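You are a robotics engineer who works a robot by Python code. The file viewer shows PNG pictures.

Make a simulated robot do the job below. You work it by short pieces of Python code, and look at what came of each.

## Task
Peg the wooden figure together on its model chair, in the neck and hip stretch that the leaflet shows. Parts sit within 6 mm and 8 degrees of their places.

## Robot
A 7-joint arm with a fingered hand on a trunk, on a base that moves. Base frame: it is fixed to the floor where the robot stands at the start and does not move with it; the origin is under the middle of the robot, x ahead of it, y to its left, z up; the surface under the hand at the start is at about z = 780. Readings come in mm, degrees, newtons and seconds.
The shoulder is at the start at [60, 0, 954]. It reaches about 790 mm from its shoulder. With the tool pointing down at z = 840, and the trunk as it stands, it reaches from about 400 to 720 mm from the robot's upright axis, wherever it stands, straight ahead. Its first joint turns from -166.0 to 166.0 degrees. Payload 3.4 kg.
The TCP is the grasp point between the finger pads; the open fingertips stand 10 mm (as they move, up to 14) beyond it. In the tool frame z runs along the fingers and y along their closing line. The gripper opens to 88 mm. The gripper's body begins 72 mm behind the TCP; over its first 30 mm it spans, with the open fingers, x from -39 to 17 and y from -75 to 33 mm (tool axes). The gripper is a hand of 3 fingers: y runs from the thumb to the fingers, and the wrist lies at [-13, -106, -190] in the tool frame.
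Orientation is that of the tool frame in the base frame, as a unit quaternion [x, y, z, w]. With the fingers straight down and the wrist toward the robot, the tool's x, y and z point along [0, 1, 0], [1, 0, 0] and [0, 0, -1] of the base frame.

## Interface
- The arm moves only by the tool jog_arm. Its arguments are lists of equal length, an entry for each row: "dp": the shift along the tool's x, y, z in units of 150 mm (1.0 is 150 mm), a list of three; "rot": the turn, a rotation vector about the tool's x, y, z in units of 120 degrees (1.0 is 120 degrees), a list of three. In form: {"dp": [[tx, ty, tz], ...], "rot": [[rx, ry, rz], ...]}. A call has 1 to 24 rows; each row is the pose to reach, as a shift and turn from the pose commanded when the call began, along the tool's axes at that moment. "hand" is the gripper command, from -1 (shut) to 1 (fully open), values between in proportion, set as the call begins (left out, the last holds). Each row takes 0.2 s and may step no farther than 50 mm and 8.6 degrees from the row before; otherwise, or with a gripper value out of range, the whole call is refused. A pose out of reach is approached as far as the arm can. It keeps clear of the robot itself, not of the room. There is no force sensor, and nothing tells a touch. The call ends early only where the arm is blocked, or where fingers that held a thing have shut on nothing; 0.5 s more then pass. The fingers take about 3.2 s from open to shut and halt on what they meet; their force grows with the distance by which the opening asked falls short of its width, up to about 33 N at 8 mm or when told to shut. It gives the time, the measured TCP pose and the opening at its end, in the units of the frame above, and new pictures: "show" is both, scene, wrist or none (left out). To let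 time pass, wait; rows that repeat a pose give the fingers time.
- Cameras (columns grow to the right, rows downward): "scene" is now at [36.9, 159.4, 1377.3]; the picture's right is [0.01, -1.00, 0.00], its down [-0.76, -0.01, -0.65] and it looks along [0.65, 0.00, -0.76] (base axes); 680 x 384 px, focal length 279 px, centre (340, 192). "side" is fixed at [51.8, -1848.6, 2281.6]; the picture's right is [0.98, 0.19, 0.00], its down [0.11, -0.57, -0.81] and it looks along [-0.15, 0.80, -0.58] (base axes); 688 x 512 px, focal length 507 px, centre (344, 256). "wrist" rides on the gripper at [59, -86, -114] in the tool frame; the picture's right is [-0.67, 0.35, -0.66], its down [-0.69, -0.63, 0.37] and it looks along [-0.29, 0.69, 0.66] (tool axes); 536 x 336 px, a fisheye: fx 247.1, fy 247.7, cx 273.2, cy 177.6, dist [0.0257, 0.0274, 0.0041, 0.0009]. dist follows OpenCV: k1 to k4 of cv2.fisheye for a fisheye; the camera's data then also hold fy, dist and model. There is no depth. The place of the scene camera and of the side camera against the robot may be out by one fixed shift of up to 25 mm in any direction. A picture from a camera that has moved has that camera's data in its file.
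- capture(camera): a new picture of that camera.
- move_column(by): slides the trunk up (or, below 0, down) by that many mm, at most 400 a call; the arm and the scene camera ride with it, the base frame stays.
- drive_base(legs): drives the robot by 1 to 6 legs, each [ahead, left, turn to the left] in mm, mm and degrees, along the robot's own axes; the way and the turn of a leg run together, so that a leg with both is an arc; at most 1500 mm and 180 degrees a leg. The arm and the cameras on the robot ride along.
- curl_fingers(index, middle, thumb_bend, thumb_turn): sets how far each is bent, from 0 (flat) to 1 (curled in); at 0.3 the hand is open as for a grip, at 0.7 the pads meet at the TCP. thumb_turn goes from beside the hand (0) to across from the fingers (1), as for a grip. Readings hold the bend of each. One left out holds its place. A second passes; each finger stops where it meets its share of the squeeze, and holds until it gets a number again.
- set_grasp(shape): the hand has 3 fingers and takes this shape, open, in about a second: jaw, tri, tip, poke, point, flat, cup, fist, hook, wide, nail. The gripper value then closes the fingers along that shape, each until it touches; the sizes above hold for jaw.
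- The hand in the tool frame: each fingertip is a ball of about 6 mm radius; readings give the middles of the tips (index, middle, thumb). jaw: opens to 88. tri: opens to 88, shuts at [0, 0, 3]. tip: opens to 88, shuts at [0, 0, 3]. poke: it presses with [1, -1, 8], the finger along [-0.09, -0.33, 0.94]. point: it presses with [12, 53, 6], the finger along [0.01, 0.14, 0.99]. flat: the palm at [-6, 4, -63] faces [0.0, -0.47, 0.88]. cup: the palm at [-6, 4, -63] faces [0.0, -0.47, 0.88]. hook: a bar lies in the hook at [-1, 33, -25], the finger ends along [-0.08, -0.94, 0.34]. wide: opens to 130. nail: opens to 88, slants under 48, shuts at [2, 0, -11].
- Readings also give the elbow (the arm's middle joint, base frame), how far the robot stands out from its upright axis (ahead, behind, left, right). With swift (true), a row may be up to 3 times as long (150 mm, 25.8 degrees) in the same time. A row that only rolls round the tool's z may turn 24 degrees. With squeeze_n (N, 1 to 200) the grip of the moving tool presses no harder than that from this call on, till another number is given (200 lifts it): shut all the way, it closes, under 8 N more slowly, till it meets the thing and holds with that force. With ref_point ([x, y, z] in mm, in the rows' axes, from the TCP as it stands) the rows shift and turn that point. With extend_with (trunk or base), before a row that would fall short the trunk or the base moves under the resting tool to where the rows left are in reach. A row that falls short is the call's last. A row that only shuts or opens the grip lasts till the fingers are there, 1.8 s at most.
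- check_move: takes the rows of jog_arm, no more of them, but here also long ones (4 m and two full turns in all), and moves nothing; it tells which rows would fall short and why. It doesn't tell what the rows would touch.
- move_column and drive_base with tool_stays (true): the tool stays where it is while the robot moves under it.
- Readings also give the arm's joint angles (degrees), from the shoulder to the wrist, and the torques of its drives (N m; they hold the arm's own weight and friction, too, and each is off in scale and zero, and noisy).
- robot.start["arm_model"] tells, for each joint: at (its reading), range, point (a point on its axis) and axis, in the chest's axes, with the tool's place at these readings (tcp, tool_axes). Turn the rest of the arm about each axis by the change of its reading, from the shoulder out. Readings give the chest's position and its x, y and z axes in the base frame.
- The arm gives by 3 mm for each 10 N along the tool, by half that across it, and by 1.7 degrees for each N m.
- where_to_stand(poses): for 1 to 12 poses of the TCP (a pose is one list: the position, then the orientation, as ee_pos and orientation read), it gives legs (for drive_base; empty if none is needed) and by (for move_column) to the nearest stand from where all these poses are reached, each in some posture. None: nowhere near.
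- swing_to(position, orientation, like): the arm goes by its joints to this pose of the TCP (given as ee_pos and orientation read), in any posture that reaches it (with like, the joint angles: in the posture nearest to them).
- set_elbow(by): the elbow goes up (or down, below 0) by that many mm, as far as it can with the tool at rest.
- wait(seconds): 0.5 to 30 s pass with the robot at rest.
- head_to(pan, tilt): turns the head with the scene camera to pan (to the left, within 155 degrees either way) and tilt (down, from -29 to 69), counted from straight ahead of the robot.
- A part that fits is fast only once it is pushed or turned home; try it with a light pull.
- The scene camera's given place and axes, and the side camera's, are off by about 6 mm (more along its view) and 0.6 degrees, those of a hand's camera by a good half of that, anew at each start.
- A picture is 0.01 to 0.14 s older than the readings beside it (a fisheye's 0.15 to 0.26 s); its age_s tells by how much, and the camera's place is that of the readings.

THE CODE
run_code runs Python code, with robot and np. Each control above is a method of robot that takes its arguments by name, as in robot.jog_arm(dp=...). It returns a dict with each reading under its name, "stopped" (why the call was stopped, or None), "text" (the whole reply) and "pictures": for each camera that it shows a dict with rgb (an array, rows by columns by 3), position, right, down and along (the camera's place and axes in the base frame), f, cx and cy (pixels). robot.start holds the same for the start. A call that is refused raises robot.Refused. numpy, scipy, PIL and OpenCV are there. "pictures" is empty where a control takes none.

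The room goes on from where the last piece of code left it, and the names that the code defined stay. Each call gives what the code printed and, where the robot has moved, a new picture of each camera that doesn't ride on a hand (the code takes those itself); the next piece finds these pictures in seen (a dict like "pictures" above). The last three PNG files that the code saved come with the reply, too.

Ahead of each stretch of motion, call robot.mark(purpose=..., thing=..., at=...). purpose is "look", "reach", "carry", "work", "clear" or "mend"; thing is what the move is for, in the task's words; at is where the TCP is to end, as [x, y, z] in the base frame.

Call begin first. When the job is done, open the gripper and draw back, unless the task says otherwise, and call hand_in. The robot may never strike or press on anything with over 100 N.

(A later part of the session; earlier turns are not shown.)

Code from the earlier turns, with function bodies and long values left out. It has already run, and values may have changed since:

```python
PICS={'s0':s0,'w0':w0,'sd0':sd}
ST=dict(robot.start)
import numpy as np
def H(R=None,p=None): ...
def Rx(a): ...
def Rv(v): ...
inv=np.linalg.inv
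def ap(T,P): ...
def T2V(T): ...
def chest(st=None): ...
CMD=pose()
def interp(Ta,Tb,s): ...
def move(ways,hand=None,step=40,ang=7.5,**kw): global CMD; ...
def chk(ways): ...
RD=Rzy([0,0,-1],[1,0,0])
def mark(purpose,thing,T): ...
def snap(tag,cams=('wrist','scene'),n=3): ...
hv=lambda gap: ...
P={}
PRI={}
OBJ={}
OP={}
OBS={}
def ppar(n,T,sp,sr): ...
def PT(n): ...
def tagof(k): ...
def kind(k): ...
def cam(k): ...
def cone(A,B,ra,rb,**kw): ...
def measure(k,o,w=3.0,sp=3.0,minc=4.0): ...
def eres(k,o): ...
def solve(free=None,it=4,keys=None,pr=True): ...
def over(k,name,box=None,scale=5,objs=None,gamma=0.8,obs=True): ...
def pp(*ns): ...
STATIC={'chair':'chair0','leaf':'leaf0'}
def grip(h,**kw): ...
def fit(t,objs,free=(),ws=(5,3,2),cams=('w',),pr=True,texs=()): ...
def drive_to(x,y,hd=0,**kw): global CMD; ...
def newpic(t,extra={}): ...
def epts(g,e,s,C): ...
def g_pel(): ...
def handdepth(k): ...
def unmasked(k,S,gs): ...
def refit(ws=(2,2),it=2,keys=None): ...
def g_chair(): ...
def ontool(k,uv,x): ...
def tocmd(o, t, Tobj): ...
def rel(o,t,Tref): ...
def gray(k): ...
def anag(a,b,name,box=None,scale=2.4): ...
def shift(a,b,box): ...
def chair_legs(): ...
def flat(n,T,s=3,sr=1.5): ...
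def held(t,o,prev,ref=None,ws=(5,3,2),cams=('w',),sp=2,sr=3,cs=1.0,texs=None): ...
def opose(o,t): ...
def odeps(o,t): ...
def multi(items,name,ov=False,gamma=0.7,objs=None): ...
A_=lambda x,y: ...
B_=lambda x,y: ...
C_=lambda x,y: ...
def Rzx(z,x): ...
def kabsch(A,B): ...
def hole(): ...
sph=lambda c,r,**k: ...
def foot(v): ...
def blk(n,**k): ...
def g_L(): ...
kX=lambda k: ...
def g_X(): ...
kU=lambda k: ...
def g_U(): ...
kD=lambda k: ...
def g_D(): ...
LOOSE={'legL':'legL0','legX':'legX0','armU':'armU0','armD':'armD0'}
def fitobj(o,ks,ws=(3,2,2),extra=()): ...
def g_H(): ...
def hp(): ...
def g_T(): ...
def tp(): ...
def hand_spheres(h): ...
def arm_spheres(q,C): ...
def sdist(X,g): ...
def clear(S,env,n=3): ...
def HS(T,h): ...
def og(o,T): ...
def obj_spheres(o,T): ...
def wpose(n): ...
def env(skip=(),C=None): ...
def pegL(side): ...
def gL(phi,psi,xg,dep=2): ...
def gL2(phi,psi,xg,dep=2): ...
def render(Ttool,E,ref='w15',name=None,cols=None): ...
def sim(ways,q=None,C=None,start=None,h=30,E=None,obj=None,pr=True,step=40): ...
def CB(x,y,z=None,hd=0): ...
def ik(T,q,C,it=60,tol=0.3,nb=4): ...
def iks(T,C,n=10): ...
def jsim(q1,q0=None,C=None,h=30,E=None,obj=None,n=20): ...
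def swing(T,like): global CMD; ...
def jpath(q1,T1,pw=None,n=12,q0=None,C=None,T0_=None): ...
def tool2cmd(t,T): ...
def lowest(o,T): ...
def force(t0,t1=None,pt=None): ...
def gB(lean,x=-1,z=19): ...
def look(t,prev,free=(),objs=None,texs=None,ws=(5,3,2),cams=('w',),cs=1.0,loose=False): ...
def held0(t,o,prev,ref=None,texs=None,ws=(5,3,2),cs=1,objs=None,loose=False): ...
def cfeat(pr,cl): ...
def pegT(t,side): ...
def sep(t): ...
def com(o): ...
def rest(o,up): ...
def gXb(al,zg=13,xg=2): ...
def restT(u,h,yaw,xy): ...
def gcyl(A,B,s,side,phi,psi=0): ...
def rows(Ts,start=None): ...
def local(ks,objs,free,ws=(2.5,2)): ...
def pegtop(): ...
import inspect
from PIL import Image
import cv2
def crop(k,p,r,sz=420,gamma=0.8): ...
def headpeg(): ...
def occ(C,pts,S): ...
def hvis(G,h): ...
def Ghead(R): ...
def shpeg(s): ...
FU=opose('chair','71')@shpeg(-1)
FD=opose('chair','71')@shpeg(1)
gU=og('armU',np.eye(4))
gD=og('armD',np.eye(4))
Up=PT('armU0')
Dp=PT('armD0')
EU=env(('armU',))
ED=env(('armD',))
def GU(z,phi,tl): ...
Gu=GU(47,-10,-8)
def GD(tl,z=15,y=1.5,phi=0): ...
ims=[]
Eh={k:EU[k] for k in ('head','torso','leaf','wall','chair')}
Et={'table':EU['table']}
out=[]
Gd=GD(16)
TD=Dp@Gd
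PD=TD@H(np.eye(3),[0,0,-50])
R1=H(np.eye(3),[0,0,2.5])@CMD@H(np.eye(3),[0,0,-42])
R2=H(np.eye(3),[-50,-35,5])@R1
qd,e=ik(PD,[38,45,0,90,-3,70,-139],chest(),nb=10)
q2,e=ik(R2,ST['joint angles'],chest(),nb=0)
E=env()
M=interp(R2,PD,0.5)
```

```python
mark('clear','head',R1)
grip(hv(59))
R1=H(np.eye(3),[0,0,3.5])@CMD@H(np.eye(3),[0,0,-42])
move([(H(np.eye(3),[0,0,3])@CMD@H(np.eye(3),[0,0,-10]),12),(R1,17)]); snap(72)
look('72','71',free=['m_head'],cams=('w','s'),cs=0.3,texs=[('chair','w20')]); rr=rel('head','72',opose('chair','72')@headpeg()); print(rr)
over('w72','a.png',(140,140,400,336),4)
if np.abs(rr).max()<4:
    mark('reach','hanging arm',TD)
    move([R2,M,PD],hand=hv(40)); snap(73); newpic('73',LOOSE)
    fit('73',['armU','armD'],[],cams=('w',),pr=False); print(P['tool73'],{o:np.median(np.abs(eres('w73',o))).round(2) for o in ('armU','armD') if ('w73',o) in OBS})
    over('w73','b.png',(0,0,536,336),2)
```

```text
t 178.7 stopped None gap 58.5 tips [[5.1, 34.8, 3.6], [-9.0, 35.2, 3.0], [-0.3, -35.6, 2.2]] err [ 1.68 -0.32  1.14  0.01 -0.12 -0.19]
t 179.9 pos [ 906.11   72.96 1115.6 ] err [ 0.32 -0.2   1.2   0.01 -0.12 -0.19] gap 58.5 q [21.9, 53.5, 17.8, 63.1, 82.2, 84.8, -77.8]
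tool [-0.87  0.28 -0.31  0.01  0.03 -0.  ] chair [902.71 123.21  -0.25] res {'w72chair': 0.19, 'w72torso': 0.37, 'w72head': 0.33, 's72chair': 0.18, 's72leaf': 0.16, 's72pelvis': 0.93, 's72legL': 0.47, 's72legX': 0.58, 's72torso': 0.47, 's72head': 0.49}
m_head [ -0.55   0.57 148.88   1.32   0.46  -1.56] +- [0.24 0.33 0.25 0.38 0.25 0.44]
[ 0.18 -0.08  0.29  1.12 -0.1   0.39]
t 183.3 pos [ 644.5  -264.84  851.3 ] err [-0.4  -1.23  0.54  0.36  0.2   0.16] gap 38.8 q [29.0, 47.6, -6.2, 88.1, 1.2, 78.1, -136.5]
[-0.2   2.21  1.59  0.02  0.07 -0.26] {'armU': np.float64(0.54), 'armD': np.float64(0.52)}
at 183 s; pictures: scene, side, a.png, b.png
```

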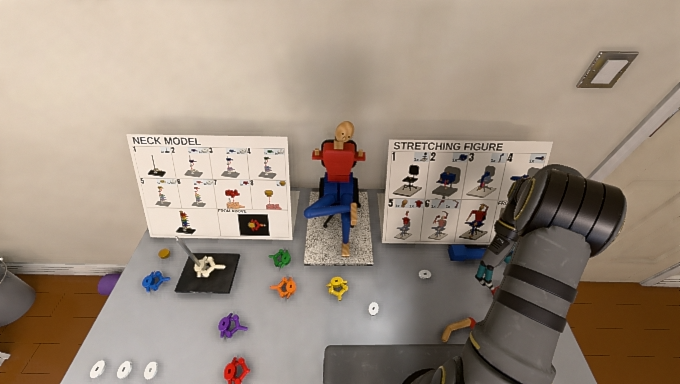

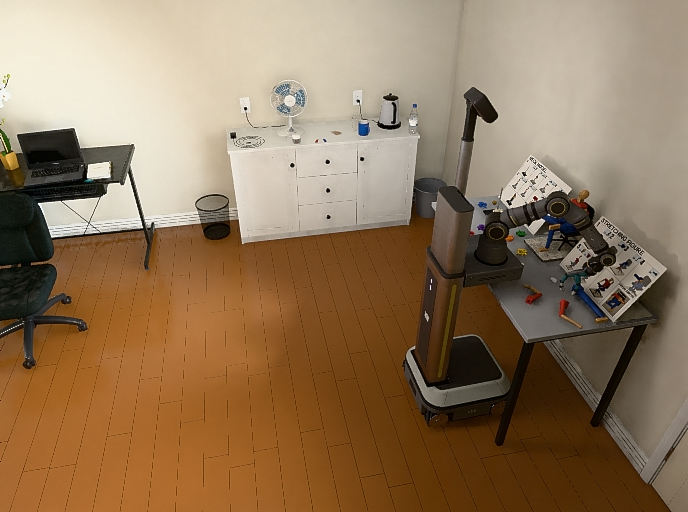

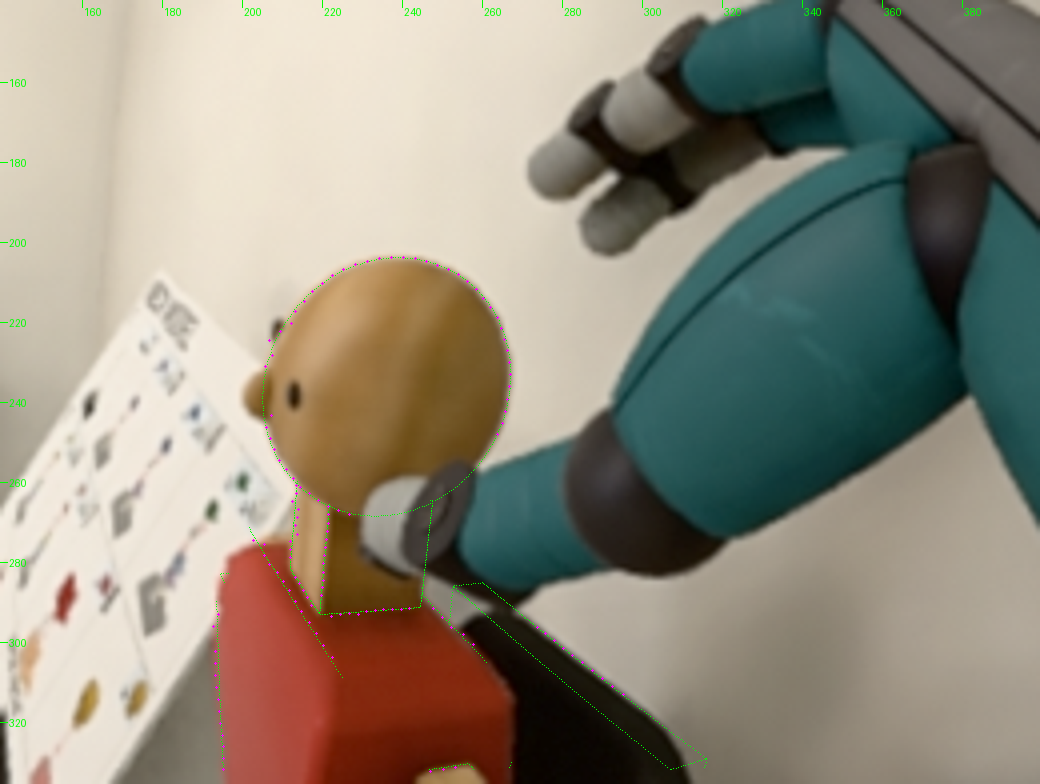

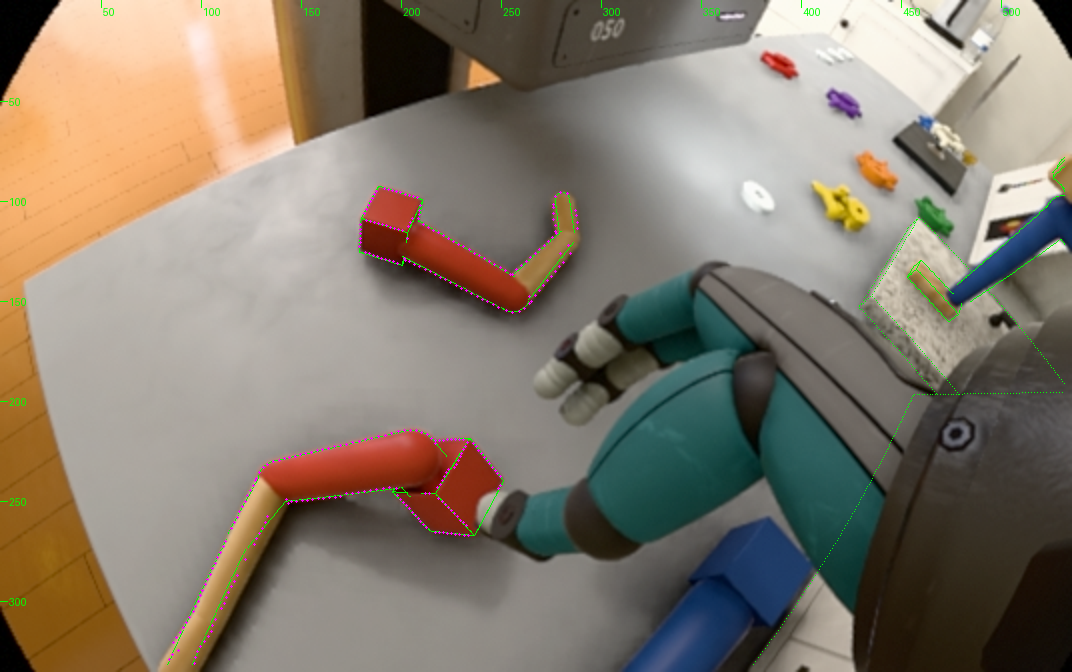

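```python
d=P['Dg'].copy(); d[6:9]=d[3:6]*0.3+d[9:12]*0.7; P['Dg']=d
ks=sorted({k for k,o in OBS if o in('armU','armD') and kind(k)=='w'})
local(ks,['armU','armD'],['ablk','arad','Ug','Dg'],ws=(4,2.5,2))
pp('ablk','arad','Ug','Dg','armD0','armU0','tool73'); print(P['tool73'])
Dp=PT('armD0'); Up=PT('armU0'); TD=Dp@Gd
over('w73','a.png',(60,80,320,336),4)
```

```text
{('w0', 'armU'): 0.22, ('w0', 'armD'): 0.26, ('w1', 'armU'): 0.25, ('w1', 'armD'): 0.3, ('w16', 'armU'): 0.37, ('w16', 'armD'): 0.38, ('w17', 'armU'): 0.29, ('w17', 'armD'): 0.39, ('w18', 'armU'): 0.36, ('w19', 'armU'): 0.3, ('w2', 'armD'): 0.88, ('w3', 'armD'): 0.2, ('w36', 'armU'): 0.39, ('w36', 'armD'): 0.29, ('w37', 'armU'): 0.29, ('w37', 'armD'): 0.5, ('w4', 'armD'): 0.11, ('w41', 'armD'): 0.43, ('w43', 'armD'): 0.35, ('w62', 'armU'): 0.34, ('w62', 'armD'): 0.52, ('w63', 'armU'): 0.39, ('w63', 'armD'): 0.32, ('w64', 'armU'): 0.39, ('w64', 'armD'): 0.28, ('w65', 'armU'): 0.52, ('w65', 'armD'): 0.3, ('w73', 'armU'): 0.42, ('w73', 'armD'): 0.34}
ablk [13.71 12.69 25.24] +- [0.03 0.03 0.07]
arad [10.32  8.69  8.86  5.55  4.68] +- [0.04 0.04 0.05 0.07 0.08]
Ug [ -4.39  -2.53 -21.85  87.88  -4.41  28.42 109.44  -6.16  59.71 102.9 ] +- [0.1  0.29 0.28 0.13 0.42 0.5  0.2  0.52 0.47 0.35]
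Dg [  -4.08   22.07   13.22  -29.86   36.01  -44.6   -97.85   20.8   -53.   -118.7    20.86  -57.89] +- [0.11 0.1  0.18 0.25 0.17 0.19 1.34 0.41 0.44 0.67 0.64 0.65]
armD0 [ 621.74 -288.68  792.18   15.26   47.77  102.29] +- [0.08 0.07 0.08 0.16 0.14 0.17]
armU0 [ 486.65 -232.32  797.61  -33.1    93.1    28.93] +- [0.08 0.09 0.08 0.21 0.19 0.21]
tool73 [ 644.39 -262.09  851.96   26.64 -152.97   23.47] +- [0.11 0.12 0.24 0.07 0.07 0.04]
[-0.26  2.35  1.16  0.1   0.09 -0.2 ]
at 183 s; pictures: a.png
```

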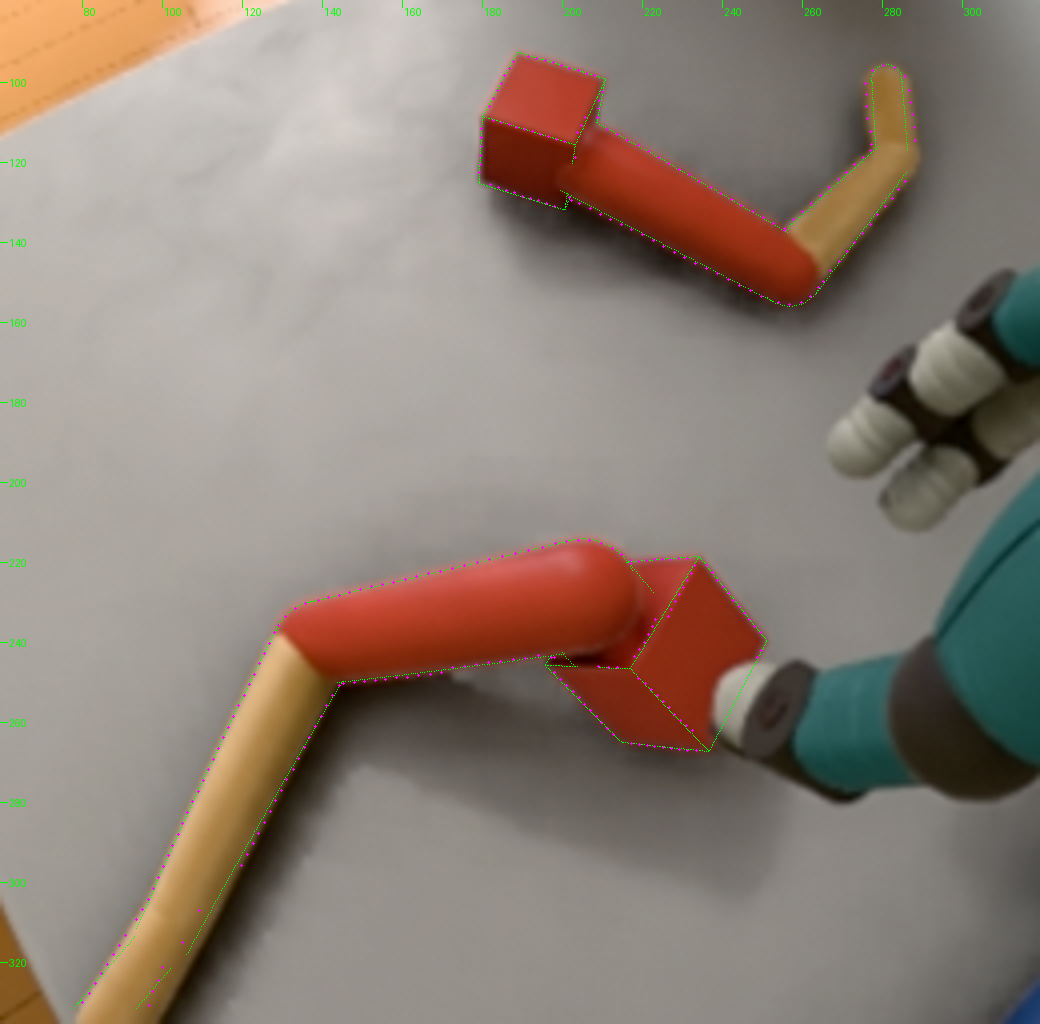

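```python
Gd=GD(16,z=14.5,y=1.0); TD=Dp@Gd; TDc=tool2cmd('73',TD)
move([(TDc@H(np.eye(3),[0,0,-20]),15),(TDc,10)]); snap(74); newpic('74',LOOSE)
fit('74',['armU','armD'],[],cams=('w',),pr=False); dd=T2V(inv(TD)@PT('tool74')); print(dd,{o:np.median(np.abs(eres('w74',o))).round(2) for o in ('armU','armD') if ('w74',o) in OBS})
if np.abs(dd[:3]).max()<2.2:
    grip(-1,squeeze_n=22); snap(75); newpic('75',{**LOOSE,'armD':'h_armD75'}); ppar('h_armD75',inv(PT('tool74'))@Dp,2,4)
    fit('75',['armU','armD'],['h_armD75'],cams=('w',),pr=False); print(P['h_armD75'])
    over('w75','a.png',(60,60,400,336),3)
```

```text
t 185.0 pos [ 628.03 -283.89  804.8 ] err [-1.22 -1.12 -0.23  0.24  0.29 -0.04] gap 38.8 q [31.8, 54.2, -6.6, 86.6, 0.4, 72.8, -138.8]
[0.52 0.11 1.49 0.03 0.11 0.08] {'armU': np.float64(0.52), 'armD': np.float64(0.43)}
t 186.5 stopped None gap 20.8 tips [[4.8, 16.2, 3.4], [-9.7, 15.7, 2.8], [0.3, -19.3, 2.0]] err [-1.18 -1.03 -0.03  0.24  0.29 -0.04]
[-0.5  -0.88 -0.02  1.05  0.01 -0.21]
at 186 s; pictures: scene, side, a.png
```

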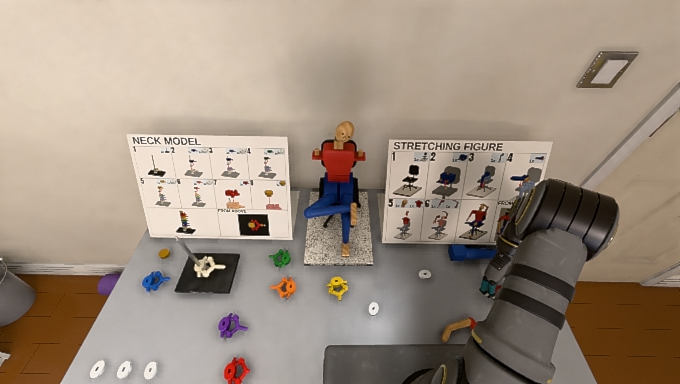

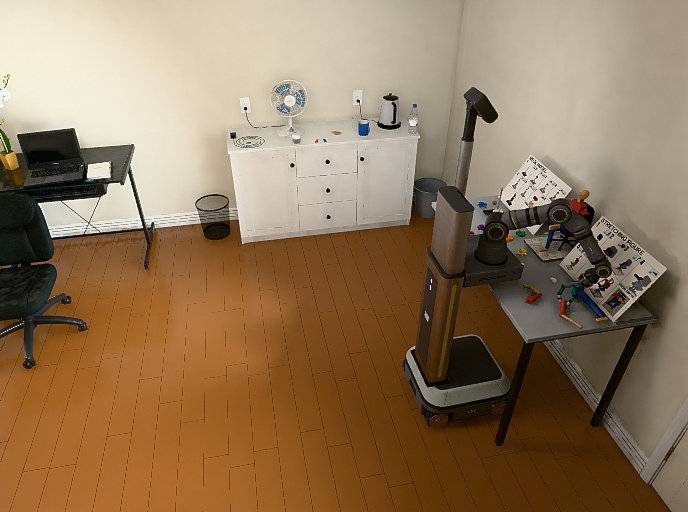

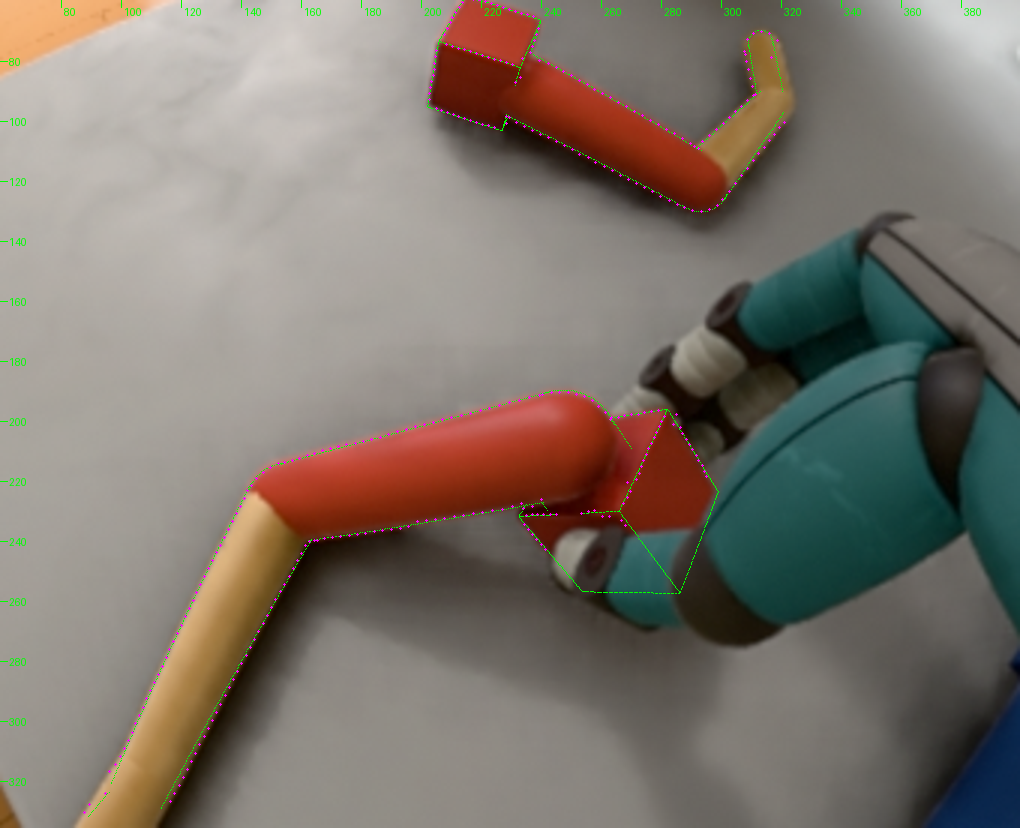

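```python
gd=inv(PT('h_armD75')); FD=opose('chair','72')@shpeg(1); E=env(('armD',))
La=H(np.eye(3),[0,0,35])@CMD; D1=H(np.eye(3),[-55,12,48])@FD@gd; D2=H(np.eye(3),[0,1,23])@FD@gd
qa,_=ik(La,ST['joint angles'],chest(),nb=0); q1,e=ik(D1,[-33,35,0,70,-40,61,43],chest(),nb=10); print(qa.round(),q1.round())
tr=jsim(q1,qa,h=19,E=E,obj=('armD',inv(gd)))
M1=tr[7].copy(); M1[:3,3]=[690,-165,960]; M2=tr[14].copy(); M2[:3,3]=[750,50,1060]
q=sim([(La,12),M1,M2,D1,D2,FD@gd],h=19,E=E,obj=('armD',inv(gd))); r=chk([La,M1,M2,D1,D2,FD@gd])
Cs=cam('s75')['position']; print(occ(Cs,ap(FD,np.array([[0,0,10.],[-13,-12,20],[-13,12,20]])),np.vstack([arm_spheres(q,chest()),HS(D2,19)[41:]])))
```

```text
[  31.   48.   -7.   89.    0.   76. -139.] [-37.  27.   0.  74. -39.  62.  47.]
[[629.0, -283.0, 840.0], [703.0, -245.0, 885.0], [771.0, -173.0, 931.0], [824.0, -70.0, 976.0], [853.0, 55.0, 1025.0], [851.0, 194.0, 1088.0]]
    [((-28.6, 17, 27), ('hand', 'head')), ((-14.2, 16, 10), ('hand', 'torso')), ((10.1, 13, 21), ('hand', 'leaf')), ((14.0, 17, 27), ('obj', 'torso')), ((14.4, 16, 71), ('obj', 'legX')), ((19.5, 18, 24), ('obj', 'head')), ((35.5, 0, 4), ('obj', 'table'))]
rows 27 err 0.0 jump 10.7 q [-32.  38.  -0.  65. -38.  56.  45.] lo [ -37.   13.   -6.   62.  -38.   56. -139.] hi [ 36.  54.   1. 106.   0.  76.  47.]
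    [((-5.2, 26, 93), ('obj', 'torso')), ((4.9, 26, 14), ('hand', 'torso')), ((12.1, 0, 4), ('obj', 'table')), ((13.7, 26, 90), ('obj', 'legX')), ((19.6, 0, 14), ('hand', 'table')), ((23.0, 20, 21), ('hand', 'head')), ((23.5, 26, 16), ('hand', 'chair'))]
every row is in reach
fingertips at the last pose, as now bent (base frame): [[768.0, 542.0, 1038.0], [773.0, 530.0, 1041.0], [737.0, 526.0, 1039.0]]
[ True  True  True]
at 186 s; pictures: scene, side
```

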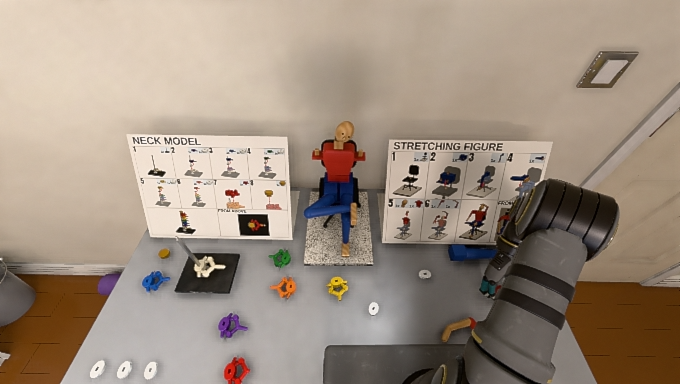

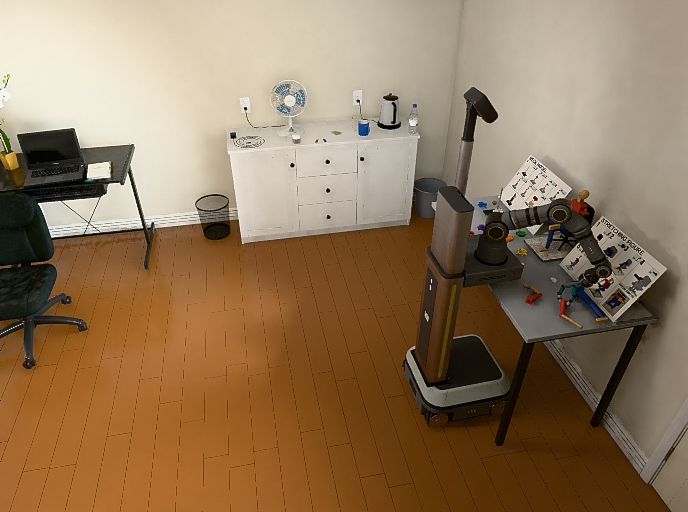

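```python
mark('carry','hanging arm onto the torso',FD@gd)
D1=H(np.eye(3),[-70,12,48])@FD@gd
move([(La,12),M1,M2,D1]); snap(76)
OP[('chair','75')]='chair72'
held('76','armD','75',ref=shpeg(1),ws=(6,4,3,2),cs=0.3,cams=('w','s'),sp=2,sr=4,texs=[('chair','w20'),('chair','w6')])
over('w76','a.png',(60,60,400,336),3); over('s76','b.png',(270,90,400,220),7)
```

```text
t 192.6 pos [ 835.19  193.2  1090.8 ] err [-0.76 -0.36  3.17  0.18  0.13 -0.05] gap 20.5 q [-42.7, 23.9, -7.2, 78.3, -35.6, 60.0, 47.4]
rel [-69.46   8.64  48.16   0.62  -2.67   1.74] slip [-0.75  0.63  0.52 -3.35  0.43 -0.96] tool [ 0.72 -0.02 -1.14] chair [902.56 122.9   -0.13] res {'w76armD': 0.9, 'w76chair': 0.56, 'w76leaf': 0.53, 'w76pelvis': 1.87, 'w76legL': 0.72, 'w76legX': 0.94, 'w76torso': 0.39, 's76armD': 0.9, 's76chair': 0.39, 's76leaf': 0.14, 's76legX': 0.26}
tq [0.61, -9.99, -0.87, -5.2, -0.28, -0.26, -0.01]
at 193 s; pictures: scene, side, a.png, b.png
```

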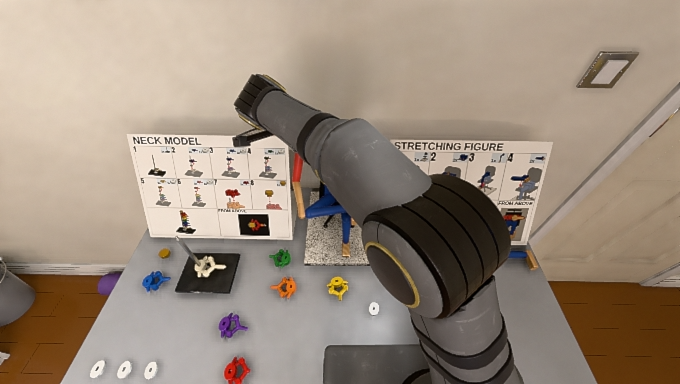

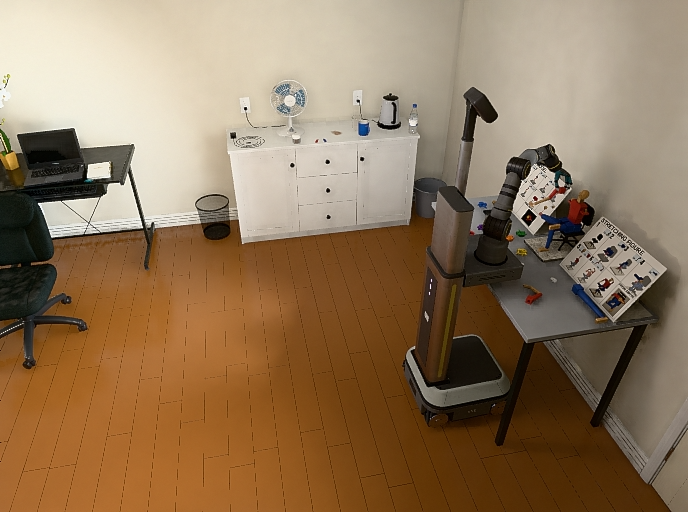

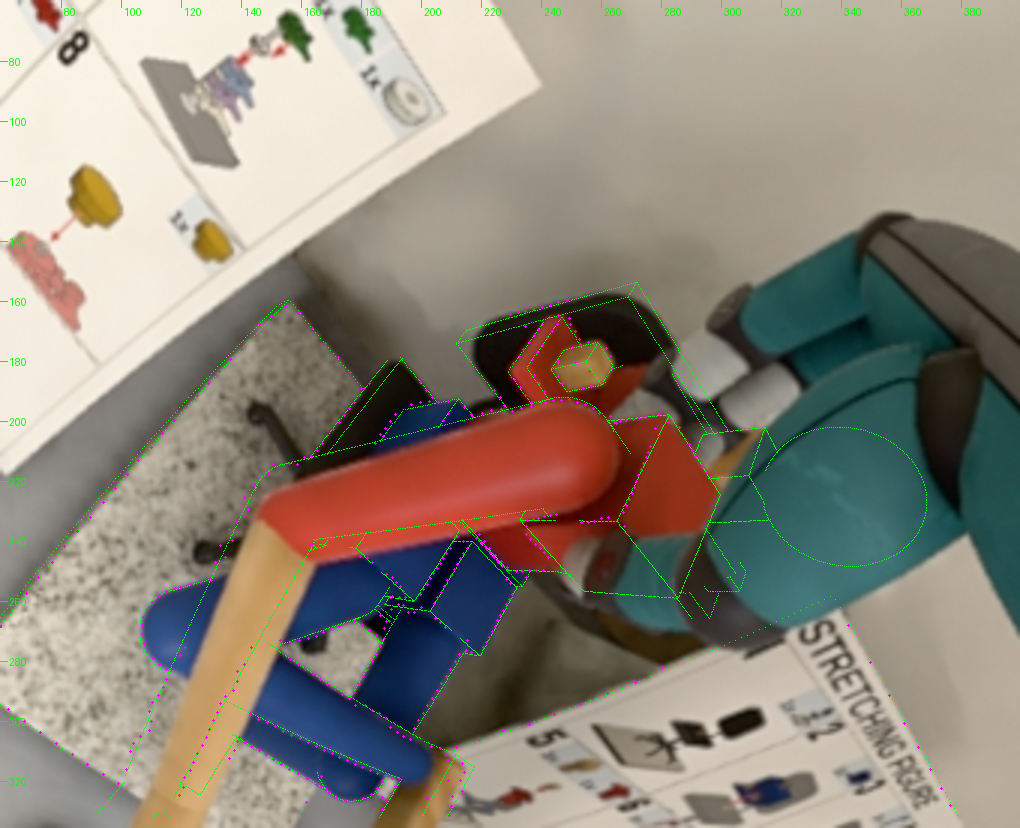

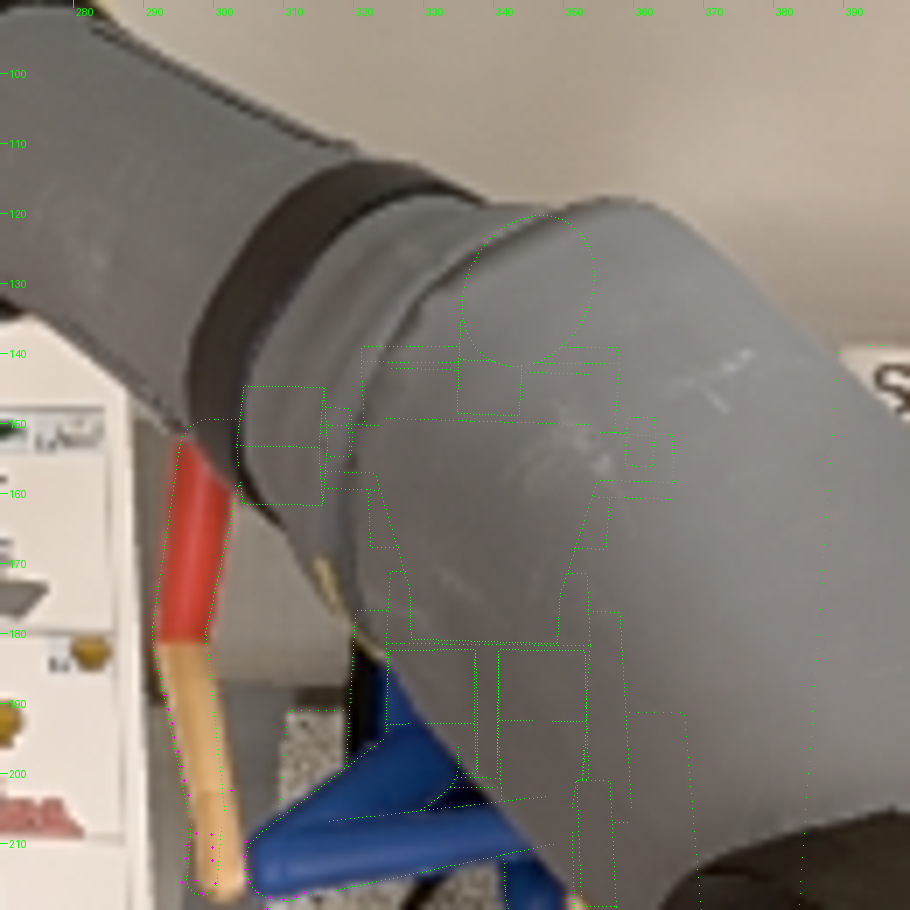

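```python
def refit_hand(t,o,base,starts,cams=('w',)):
    out=[]
    for s in starts:
        n='h_%s%s'%(o,t); ppar(n,H(np.eye(3),[0,0,3])@H(Rv(s),[0,0,0])@H(np.eye(3),[0,0,-3])@base,2,5)
        for w in (5,3,2,2):
            for c in cams: measure(c+t,o,w=w if c=='w' else min(w,2))
            solve([n],it=3,keys=[c+t for c in cams],pr=False)
        e=np.abs(eres('w'+t,o)); out.append(((e<0.8).sum(),np.median(e),PT(n).copy())); print(s,len(e),out[-1][0],np.median(e).round(2),T2V(PT(n)@inv(base)))
    b=max(out,key=lambda a:a[0]); ppar(n,b[2],1,2)
refit_hand('76','armD',PT('h_armD75'),[[0,-8,0],[3,-6,0],[3,-10,0],[5,-4,-3],[2,-7,-3]],cams=('w','s'))
fit('76',['armD']+list(STATIC),['h_armD76','chair76'],ws=(3,2),cams=('w','s'),texs=[('chair','w20'),('chair','w6')],pr=False)
print(rel('armD','76',opose('chair','76')@shpeg(1)),P['tool76'],{k+oo:round(float(np.median(np.abs(eres(k,oo)))),2) for k,oo in OBS if tagof(k)=='76'})
over('w76','a.png',(90,140,330,336),4.5)
```

```text
[0, -8, 0] 169 87 0.78 [ 0.48 -0.47  0.01  0.76 -3.19 -3.92]
[3, -6, 0] 175 96 0.73 [-1.58  2.4   2.53  4.07 -0.87 -3.52]
[3, -10, 0] 155 82 0.68 [ 1.14  0.52  0.83  3.41 -5.04 -3.03]
[5, -4, -3] 189 103 0.71 [-0.74 -0.44  0.11  0.4  -1.93 -3.73]
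[2, -7, -3] 188 105 0.72 [-0.69 -0.53  0.02  0.13 -1.88 -3.83]
[-70.91   8.38  48.83  -1.67   1.28   3.64] [ 0.53  0.41 -1.05  0.04  0.13  0.01] {'w76armD': 0.72, 'w76chair': 0.57, 'w76leaf': 0.45, 'w76pelvis': 2.05, 'w76legL': 0.66, 'w76legX': 0.96, 'w76torso': 0.47, 's76armD': 0.62, 's76chair': 0.11, 's76leaf': 0.15, 's76legX': 0.49}
at 193 s; pictures: a.png
```

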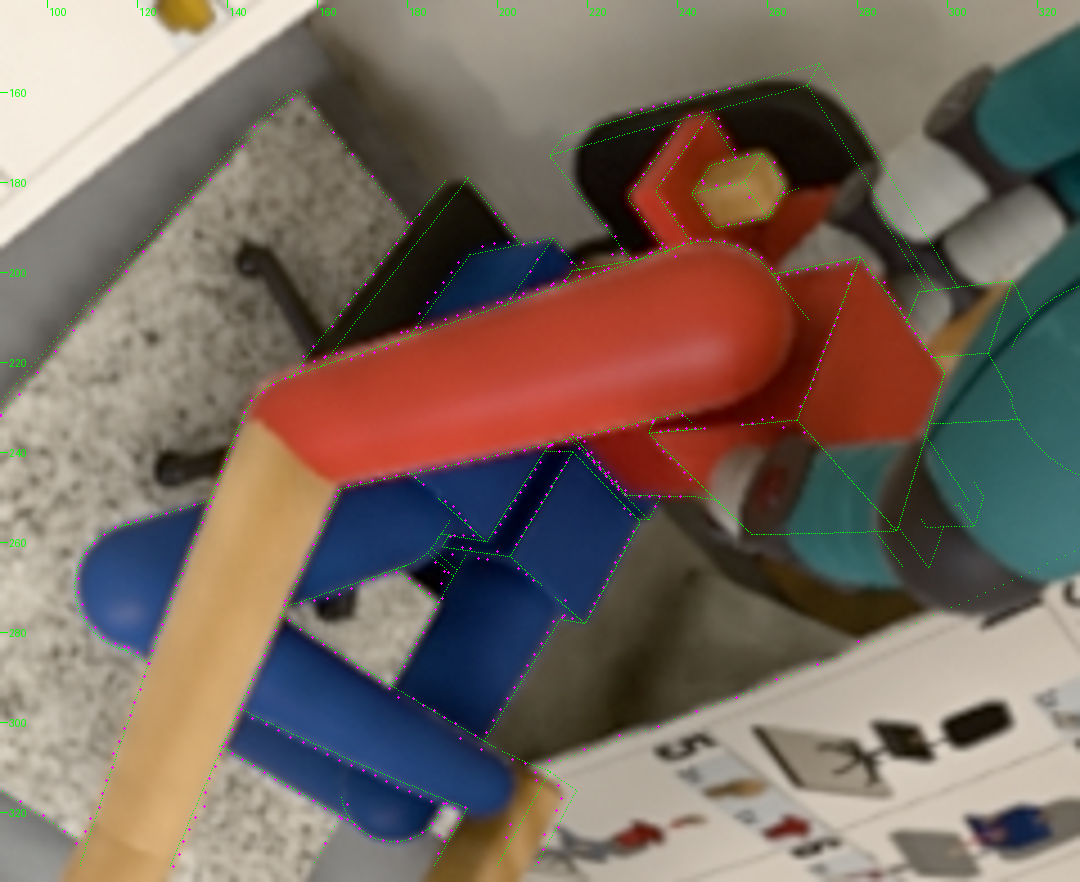

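```python
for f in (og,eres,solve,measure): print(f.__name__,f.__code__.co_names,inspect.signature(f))
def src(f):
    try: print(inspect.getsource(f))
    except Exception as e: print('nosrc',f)
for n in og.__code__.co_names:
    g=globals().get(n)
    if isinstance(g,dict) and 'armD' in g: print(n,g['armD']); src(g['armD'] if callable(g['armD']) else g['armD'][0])
o=OBS[('w76','armD')]; print(type(o), {k:getattr(v,'shape',type(v)) for k,v in o.items()} if isinstance(o,dict) else [getattr(v,'shape',type(v)) for v in o])
multi([('w75',(215,180,315,270)),('w76',(215,180,315,270))],'a.png') if False else None
a=[cv2.resize(PICS[k]['rgb'][180:270,215:315].astype(np.uint8),None,fx=7,fy=7,interpolation=cv2.INTER_CUBIC) for k in ('w75','w76')]
Image.fromarray((255*(np.hstack(a)/255.)**0.7).astype(np.uint8)).save('a.png')
```

```text
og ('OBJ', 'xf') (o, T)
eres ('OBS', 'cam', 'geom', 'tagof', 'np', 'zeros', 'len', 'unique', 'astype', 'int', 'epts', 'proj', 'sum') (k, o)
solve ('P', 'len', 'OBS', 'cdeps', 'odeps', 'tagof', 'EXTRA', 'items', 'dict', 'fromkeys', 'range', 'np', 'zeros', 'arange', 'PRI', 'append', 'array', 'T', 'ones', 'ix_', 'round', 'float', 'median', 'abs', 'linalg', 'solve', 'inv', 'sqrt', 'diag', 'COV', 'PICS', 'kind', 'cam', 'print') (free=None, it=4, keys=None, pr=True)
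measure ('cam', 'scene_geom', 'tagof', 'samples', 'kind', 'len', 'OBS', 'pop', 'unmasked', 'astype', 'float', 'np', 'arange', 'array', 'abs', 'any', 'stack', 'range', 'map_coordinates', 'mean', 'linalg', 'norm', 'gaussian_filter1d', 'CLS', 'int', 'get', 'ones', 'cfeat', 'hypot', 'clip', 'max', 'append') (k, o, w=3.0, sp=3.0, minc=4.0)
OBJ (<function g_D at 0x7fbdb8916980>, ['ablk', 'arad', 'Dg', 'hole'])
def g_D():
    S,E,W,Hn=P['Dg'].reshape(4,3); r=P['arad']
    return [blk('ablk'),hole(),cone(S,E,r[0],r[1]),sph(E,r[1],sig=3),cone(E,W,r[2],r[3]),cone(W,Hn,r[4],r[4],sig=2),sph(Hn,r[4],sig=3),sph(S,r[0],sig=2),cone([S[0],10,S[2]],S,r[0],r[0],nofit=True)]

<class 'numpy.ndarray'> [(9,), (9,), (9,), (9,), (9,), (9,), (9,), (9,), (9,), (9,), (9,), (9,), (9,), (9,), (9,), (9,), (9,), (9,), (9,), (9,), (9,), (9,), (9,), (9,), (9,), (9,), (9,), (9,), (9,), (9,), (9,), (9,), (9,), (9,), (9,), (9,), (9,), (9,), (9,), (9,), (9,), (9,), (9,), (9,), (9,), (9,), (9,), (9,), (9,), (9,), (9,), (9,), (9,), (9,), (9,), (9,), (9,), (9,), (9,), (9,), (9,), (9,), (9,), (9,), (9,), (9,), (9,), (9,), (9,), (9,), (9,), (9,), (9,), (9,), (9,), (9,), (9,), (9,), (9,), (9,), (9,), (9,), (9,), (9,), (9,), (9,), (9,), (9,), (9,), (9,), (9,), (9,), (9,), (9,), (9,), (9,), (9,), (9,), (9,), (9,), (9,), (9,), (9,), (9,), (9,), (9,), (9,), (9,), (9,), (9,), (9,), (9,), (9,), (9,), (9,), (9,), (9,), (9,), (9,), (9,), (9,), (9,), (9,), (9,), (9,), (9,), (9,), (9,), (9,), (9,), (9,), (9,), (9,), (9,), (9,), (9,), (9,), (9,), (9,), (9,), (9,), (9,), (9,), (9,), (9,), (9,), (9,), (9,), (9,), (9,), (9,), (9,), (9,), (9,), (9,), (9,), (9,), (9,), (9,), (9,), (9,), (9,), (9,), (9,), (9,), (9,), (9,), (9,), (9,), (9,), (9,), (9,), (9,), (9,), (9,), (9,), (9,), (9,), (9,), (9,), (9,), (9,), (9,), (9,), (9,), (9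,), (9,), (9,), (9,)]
at 193 s; pictures: a.png
```

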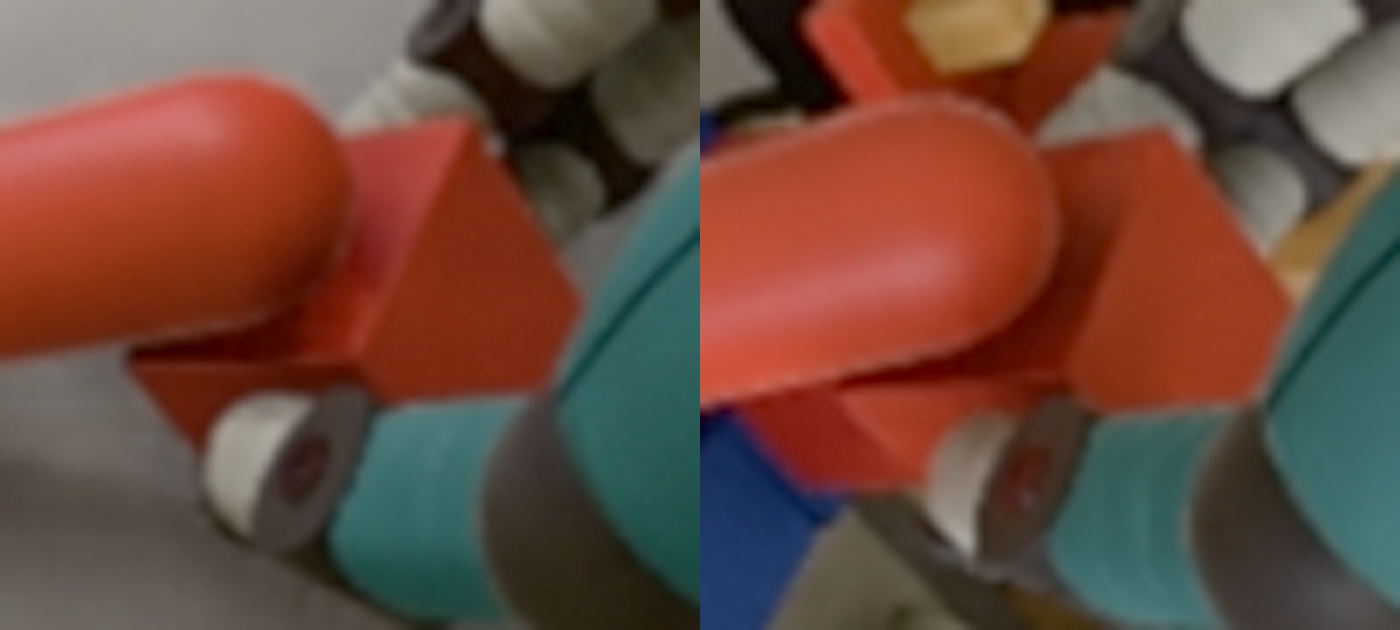

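```python
print(PRI['arad'])
P['drad']=P['arad'].copy(); PRI['drad']=tuple(np.array(v,float).copy() if hasattr(v,'__len__') else v for v in PRI['arad'])
def g_D():
    S,E_,W_,Hn=P['Dg'].reshape(4,3); r=P['drad']
    return [blk('ablk'),hole(),cone(S,E_,r[0],r[1]),sph(E_,r[1],sig=3),cone(E_,W_,r[2],r[3]),cone(W_,Hn,r[4],r[4],sig=4),sph(Hn,r[4],sig=4),sph(S,r[0],sig=1.5),cone([S[0],10,S[2]],S,r[0]*.7,r[0]*.7,nofit=True)]
OBJ['armD']=(g_D,['ablk','drad','Dg','hole'])
ks=sorted({k for k,o in OBS if o in('armU','armD') and kind(k)=='w'})+['s76']
local(ks,['armU','armD'],['ablk','arad','drad','Ug','Dg'],ws=(3,2,2))
pp('ablk','arad','drad','Ug','Dg','h_armD76')
print(rel('armD','76',opose('chair','76')@shpeg(1)),P['tool76'])
over('w76','a.png',(90,140,330,336),4.5,objs=['armD','torso']); over('s76','b.png',(280,140,330,225),10,objs=['armD'])
```

```text
(array([9. , 7.5, 7. , 6. , 6. ]), array([1.5, 1.5, 1.5, 1.5, 1.5]))
{('w0', 'armU'): 0.36, ('w0', 'armD'): 0.25, ('w1', 'armU'): 0.31, ('w1', 'armD'): 0.3, ('w16', 'armU'): 0.21, ('w16', 'armD'): 0.24, ('w17', 'armU'): 0.3, ('w17', 'armD'): 0.3, ('w18', 'armU'): 0.31, ('w19', 'armU'): 0.28, ('w2', 'armD'): 0.48, ('w3', 'armD'): 0.2, ('w36', 'armU'): 0.29, ('w36', 'armD'): 0.23, ('w37', 'armU'): 0.29, ('w37', 'armD'): 0.52, ('w4', 'armD'): 0.11, ('w41', 'armD'): 0.21, ('w43', 'armD'): 0.27, ('w62', 'armU'): 0.34, ('w62', 'armD'): 0.46, ('w63', 'armU'): 0.43, ('w63', 'armD'): 0.34, ('w64', 'armU'): 0.38, ('w64', 'armD'): 0.34, ('w65', 'armU'): 0.5, ('w65', 'armD'): 0.36, ('w73', 'armU'): 0.34, ('w73', 'armD'): 0.24, ('w74', 'armU'): 0.32, ('w74', 'armD'): 0.24, ('w75', 'armU'): 0.3, ('w75', 'armD'): 0.21, ('w76', 'armD'): 0.62, ('s76', 'armD'): 0.44}
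ablk [13.71 12.7  25.2 ] +- [0.02 0.02 0.06]
arad [10.5   8.77  8.63  6.71  5.08] +- [0.05 0.05 0.06 0.05 0.1 ]
drad [10.3   8.78  8.54  7.13  4.92] +- [0.04 0.04 0.05 0.09 0.14]
Ug [ -4.57  -2.58 -21.87  87.42  -3.79  27.54 110.27  -5.25  58.91 102.63] +- [0.09 0.25 0.25 0.11 0.38 0.48 0.21 0.44 0.43 0.31]
Dg [  -4.03   22.02   13.24  -30.13   35.94  -45.05  -74.57   25.91  -49.23 -119.06   19.18  -57.49] +- [0.07 0.06 0.11 0.18 0.14 0.17 2.31 0.56 0.37 0.8  0.59 0.64]
h_armD76 [  -0.52   -2.6    15.55 -123.18 -115.96   13.53] +- [0.13 0.2  0.3  0.32 0.27 0.24]
[-70.94   8.21  49.08  -1.99   0.48   3.16] [ 0.55  0.36 -1.07  0.05  0.14  0.01]
at 193 s; pictures: a.png, b.png
```

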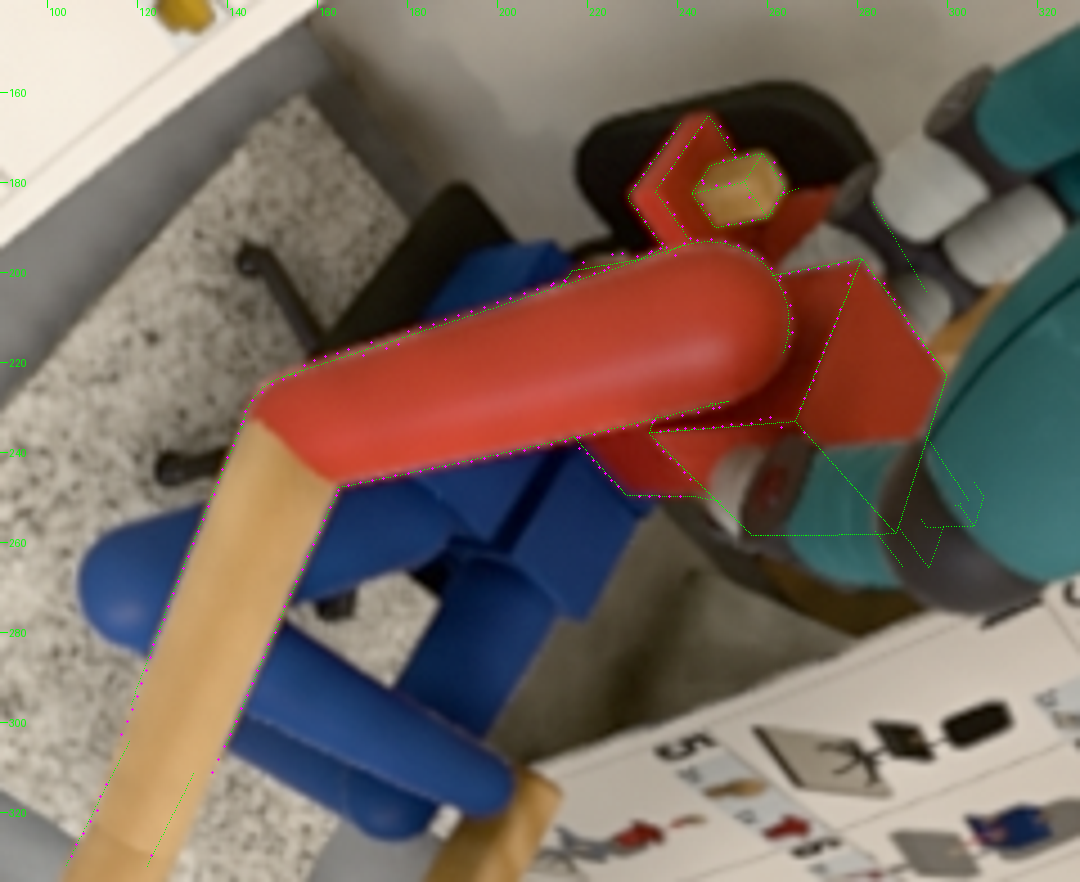

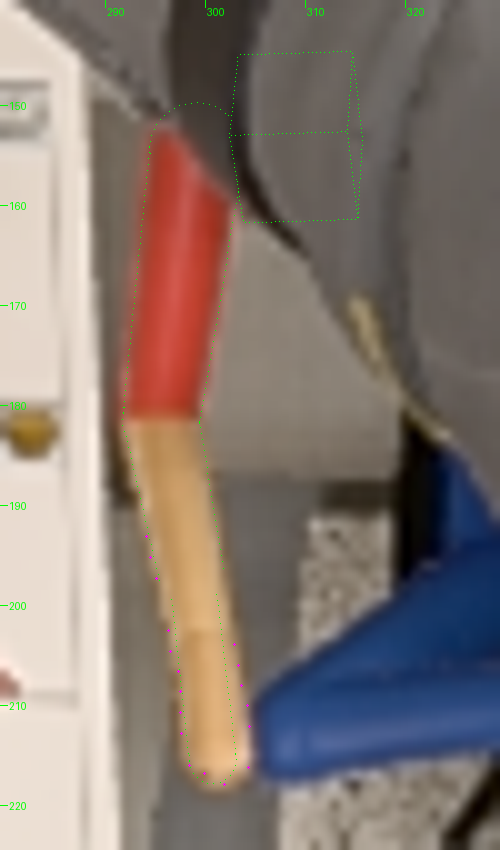

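```python
for n in ('h_armD75','h_armD76'): print(ap(PT(n),np.array([0,1,13.])))
print(ap(inv(PT('tool74'))@PT('armD0'),np.array([0,1,13.])),ST['fingertips'])
FD=opose('chair','76')@shpeg(1)
Ws=[(tocmd('armD','76',FD@H(np.eye(3),[-6,3,34])),25),(tocmd('armD','76',FD@H(np.eye(3),[0,0,27])),10),(tocmd('armD','76',FD@H(np.eye(3),[0,0,22])),8)]
sim(Ws,h=18,E=E,obj=('armD',PT('h_armD76')))
move(Ws); snap(77)
held('77','armD','76',ref=shpeg(1),ws=(4,3,2),cs=0.3,cams=('w','s'),sp=0.7,sr=1,texs=[('chair','w20'),('chair','w6')])
print(ap(PT('h_armD77'),np.array([0,1,13.])),ST['fingertips'])
over('w77','a.png',(90,140,330,336),4.5); over('s77','b.png',(280,110,380,225),8)
```

```text
[-1.47 -2.12  2.6 ]
[-2.63 -2.37  2.68]
[-1.15 -1.02  3.07] [[4.3, 14.9, 2.6], [-9.8, 16.7, 3.6], [-1.7, -18.3, 2.1]]
rows 5 err 0.0 jump 6.5 q [-32.  38.  -0.  62. -37.  60.  46.] lo [-43.  24.  -7.  61. -37.  60.  45.] hi [-32.  38.  -0.  78. -36.  61.  48.]
    [((5.1, 4, 0), ('obj', 'torso')), ((11.9, 4, 14), ('hand', 'torso')), ((31.4, 3, 3), ('obj', 'head')), ((32.6, 4, 14), ('hand', 'head')), ((33.1, 4, 90), ('obj', 'legX')), ((36.9, 4, 0), ('hand', 'chair'))]
t 194.2 pos [ 906.89  181.42 1060.5 ] err [ 0.54 -0.84  0.59 -0.03  0.1   0.17] gap 19.9 q [-35.6, 38.1, -7.5, 61.9, -31.2, 58.5, 43.1]
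rel [ 0.56 -1.14 20.86 -2.15 -1.72 -0.84] slip [ 0.2   0.5   1.04 -1.58 -1.78  1.35] tool [ 0.07 -0.42  0.39] chair [902.71 123.27  -0.09] res {'w77armD': 0.81, 'w77chair': 0.8, 'w77leaf': 0.26, 'w77pelvis': 1.11, 'w77legL': 0.64, 'w77legX': 0.69, 'w77torso': 0.58, 'w77head': 0.53, 's77armD': 0.97, 's77chair': 0.27, 's77leaf': 0.16, 's77legL': 0.32, 's77legX': 0.33}
tq [-0.11, -12.82, -1.14, -5.02, -0.41, -0.33, 0.05]
[-2.03 -2.28  3.66] [[4.3, 14.9, 2.6], [-10.2, 17.3, 2.8], [0.6, -18.9, 2.5]]
at 194 s; pictures: scene, side, a.png, b.png
```

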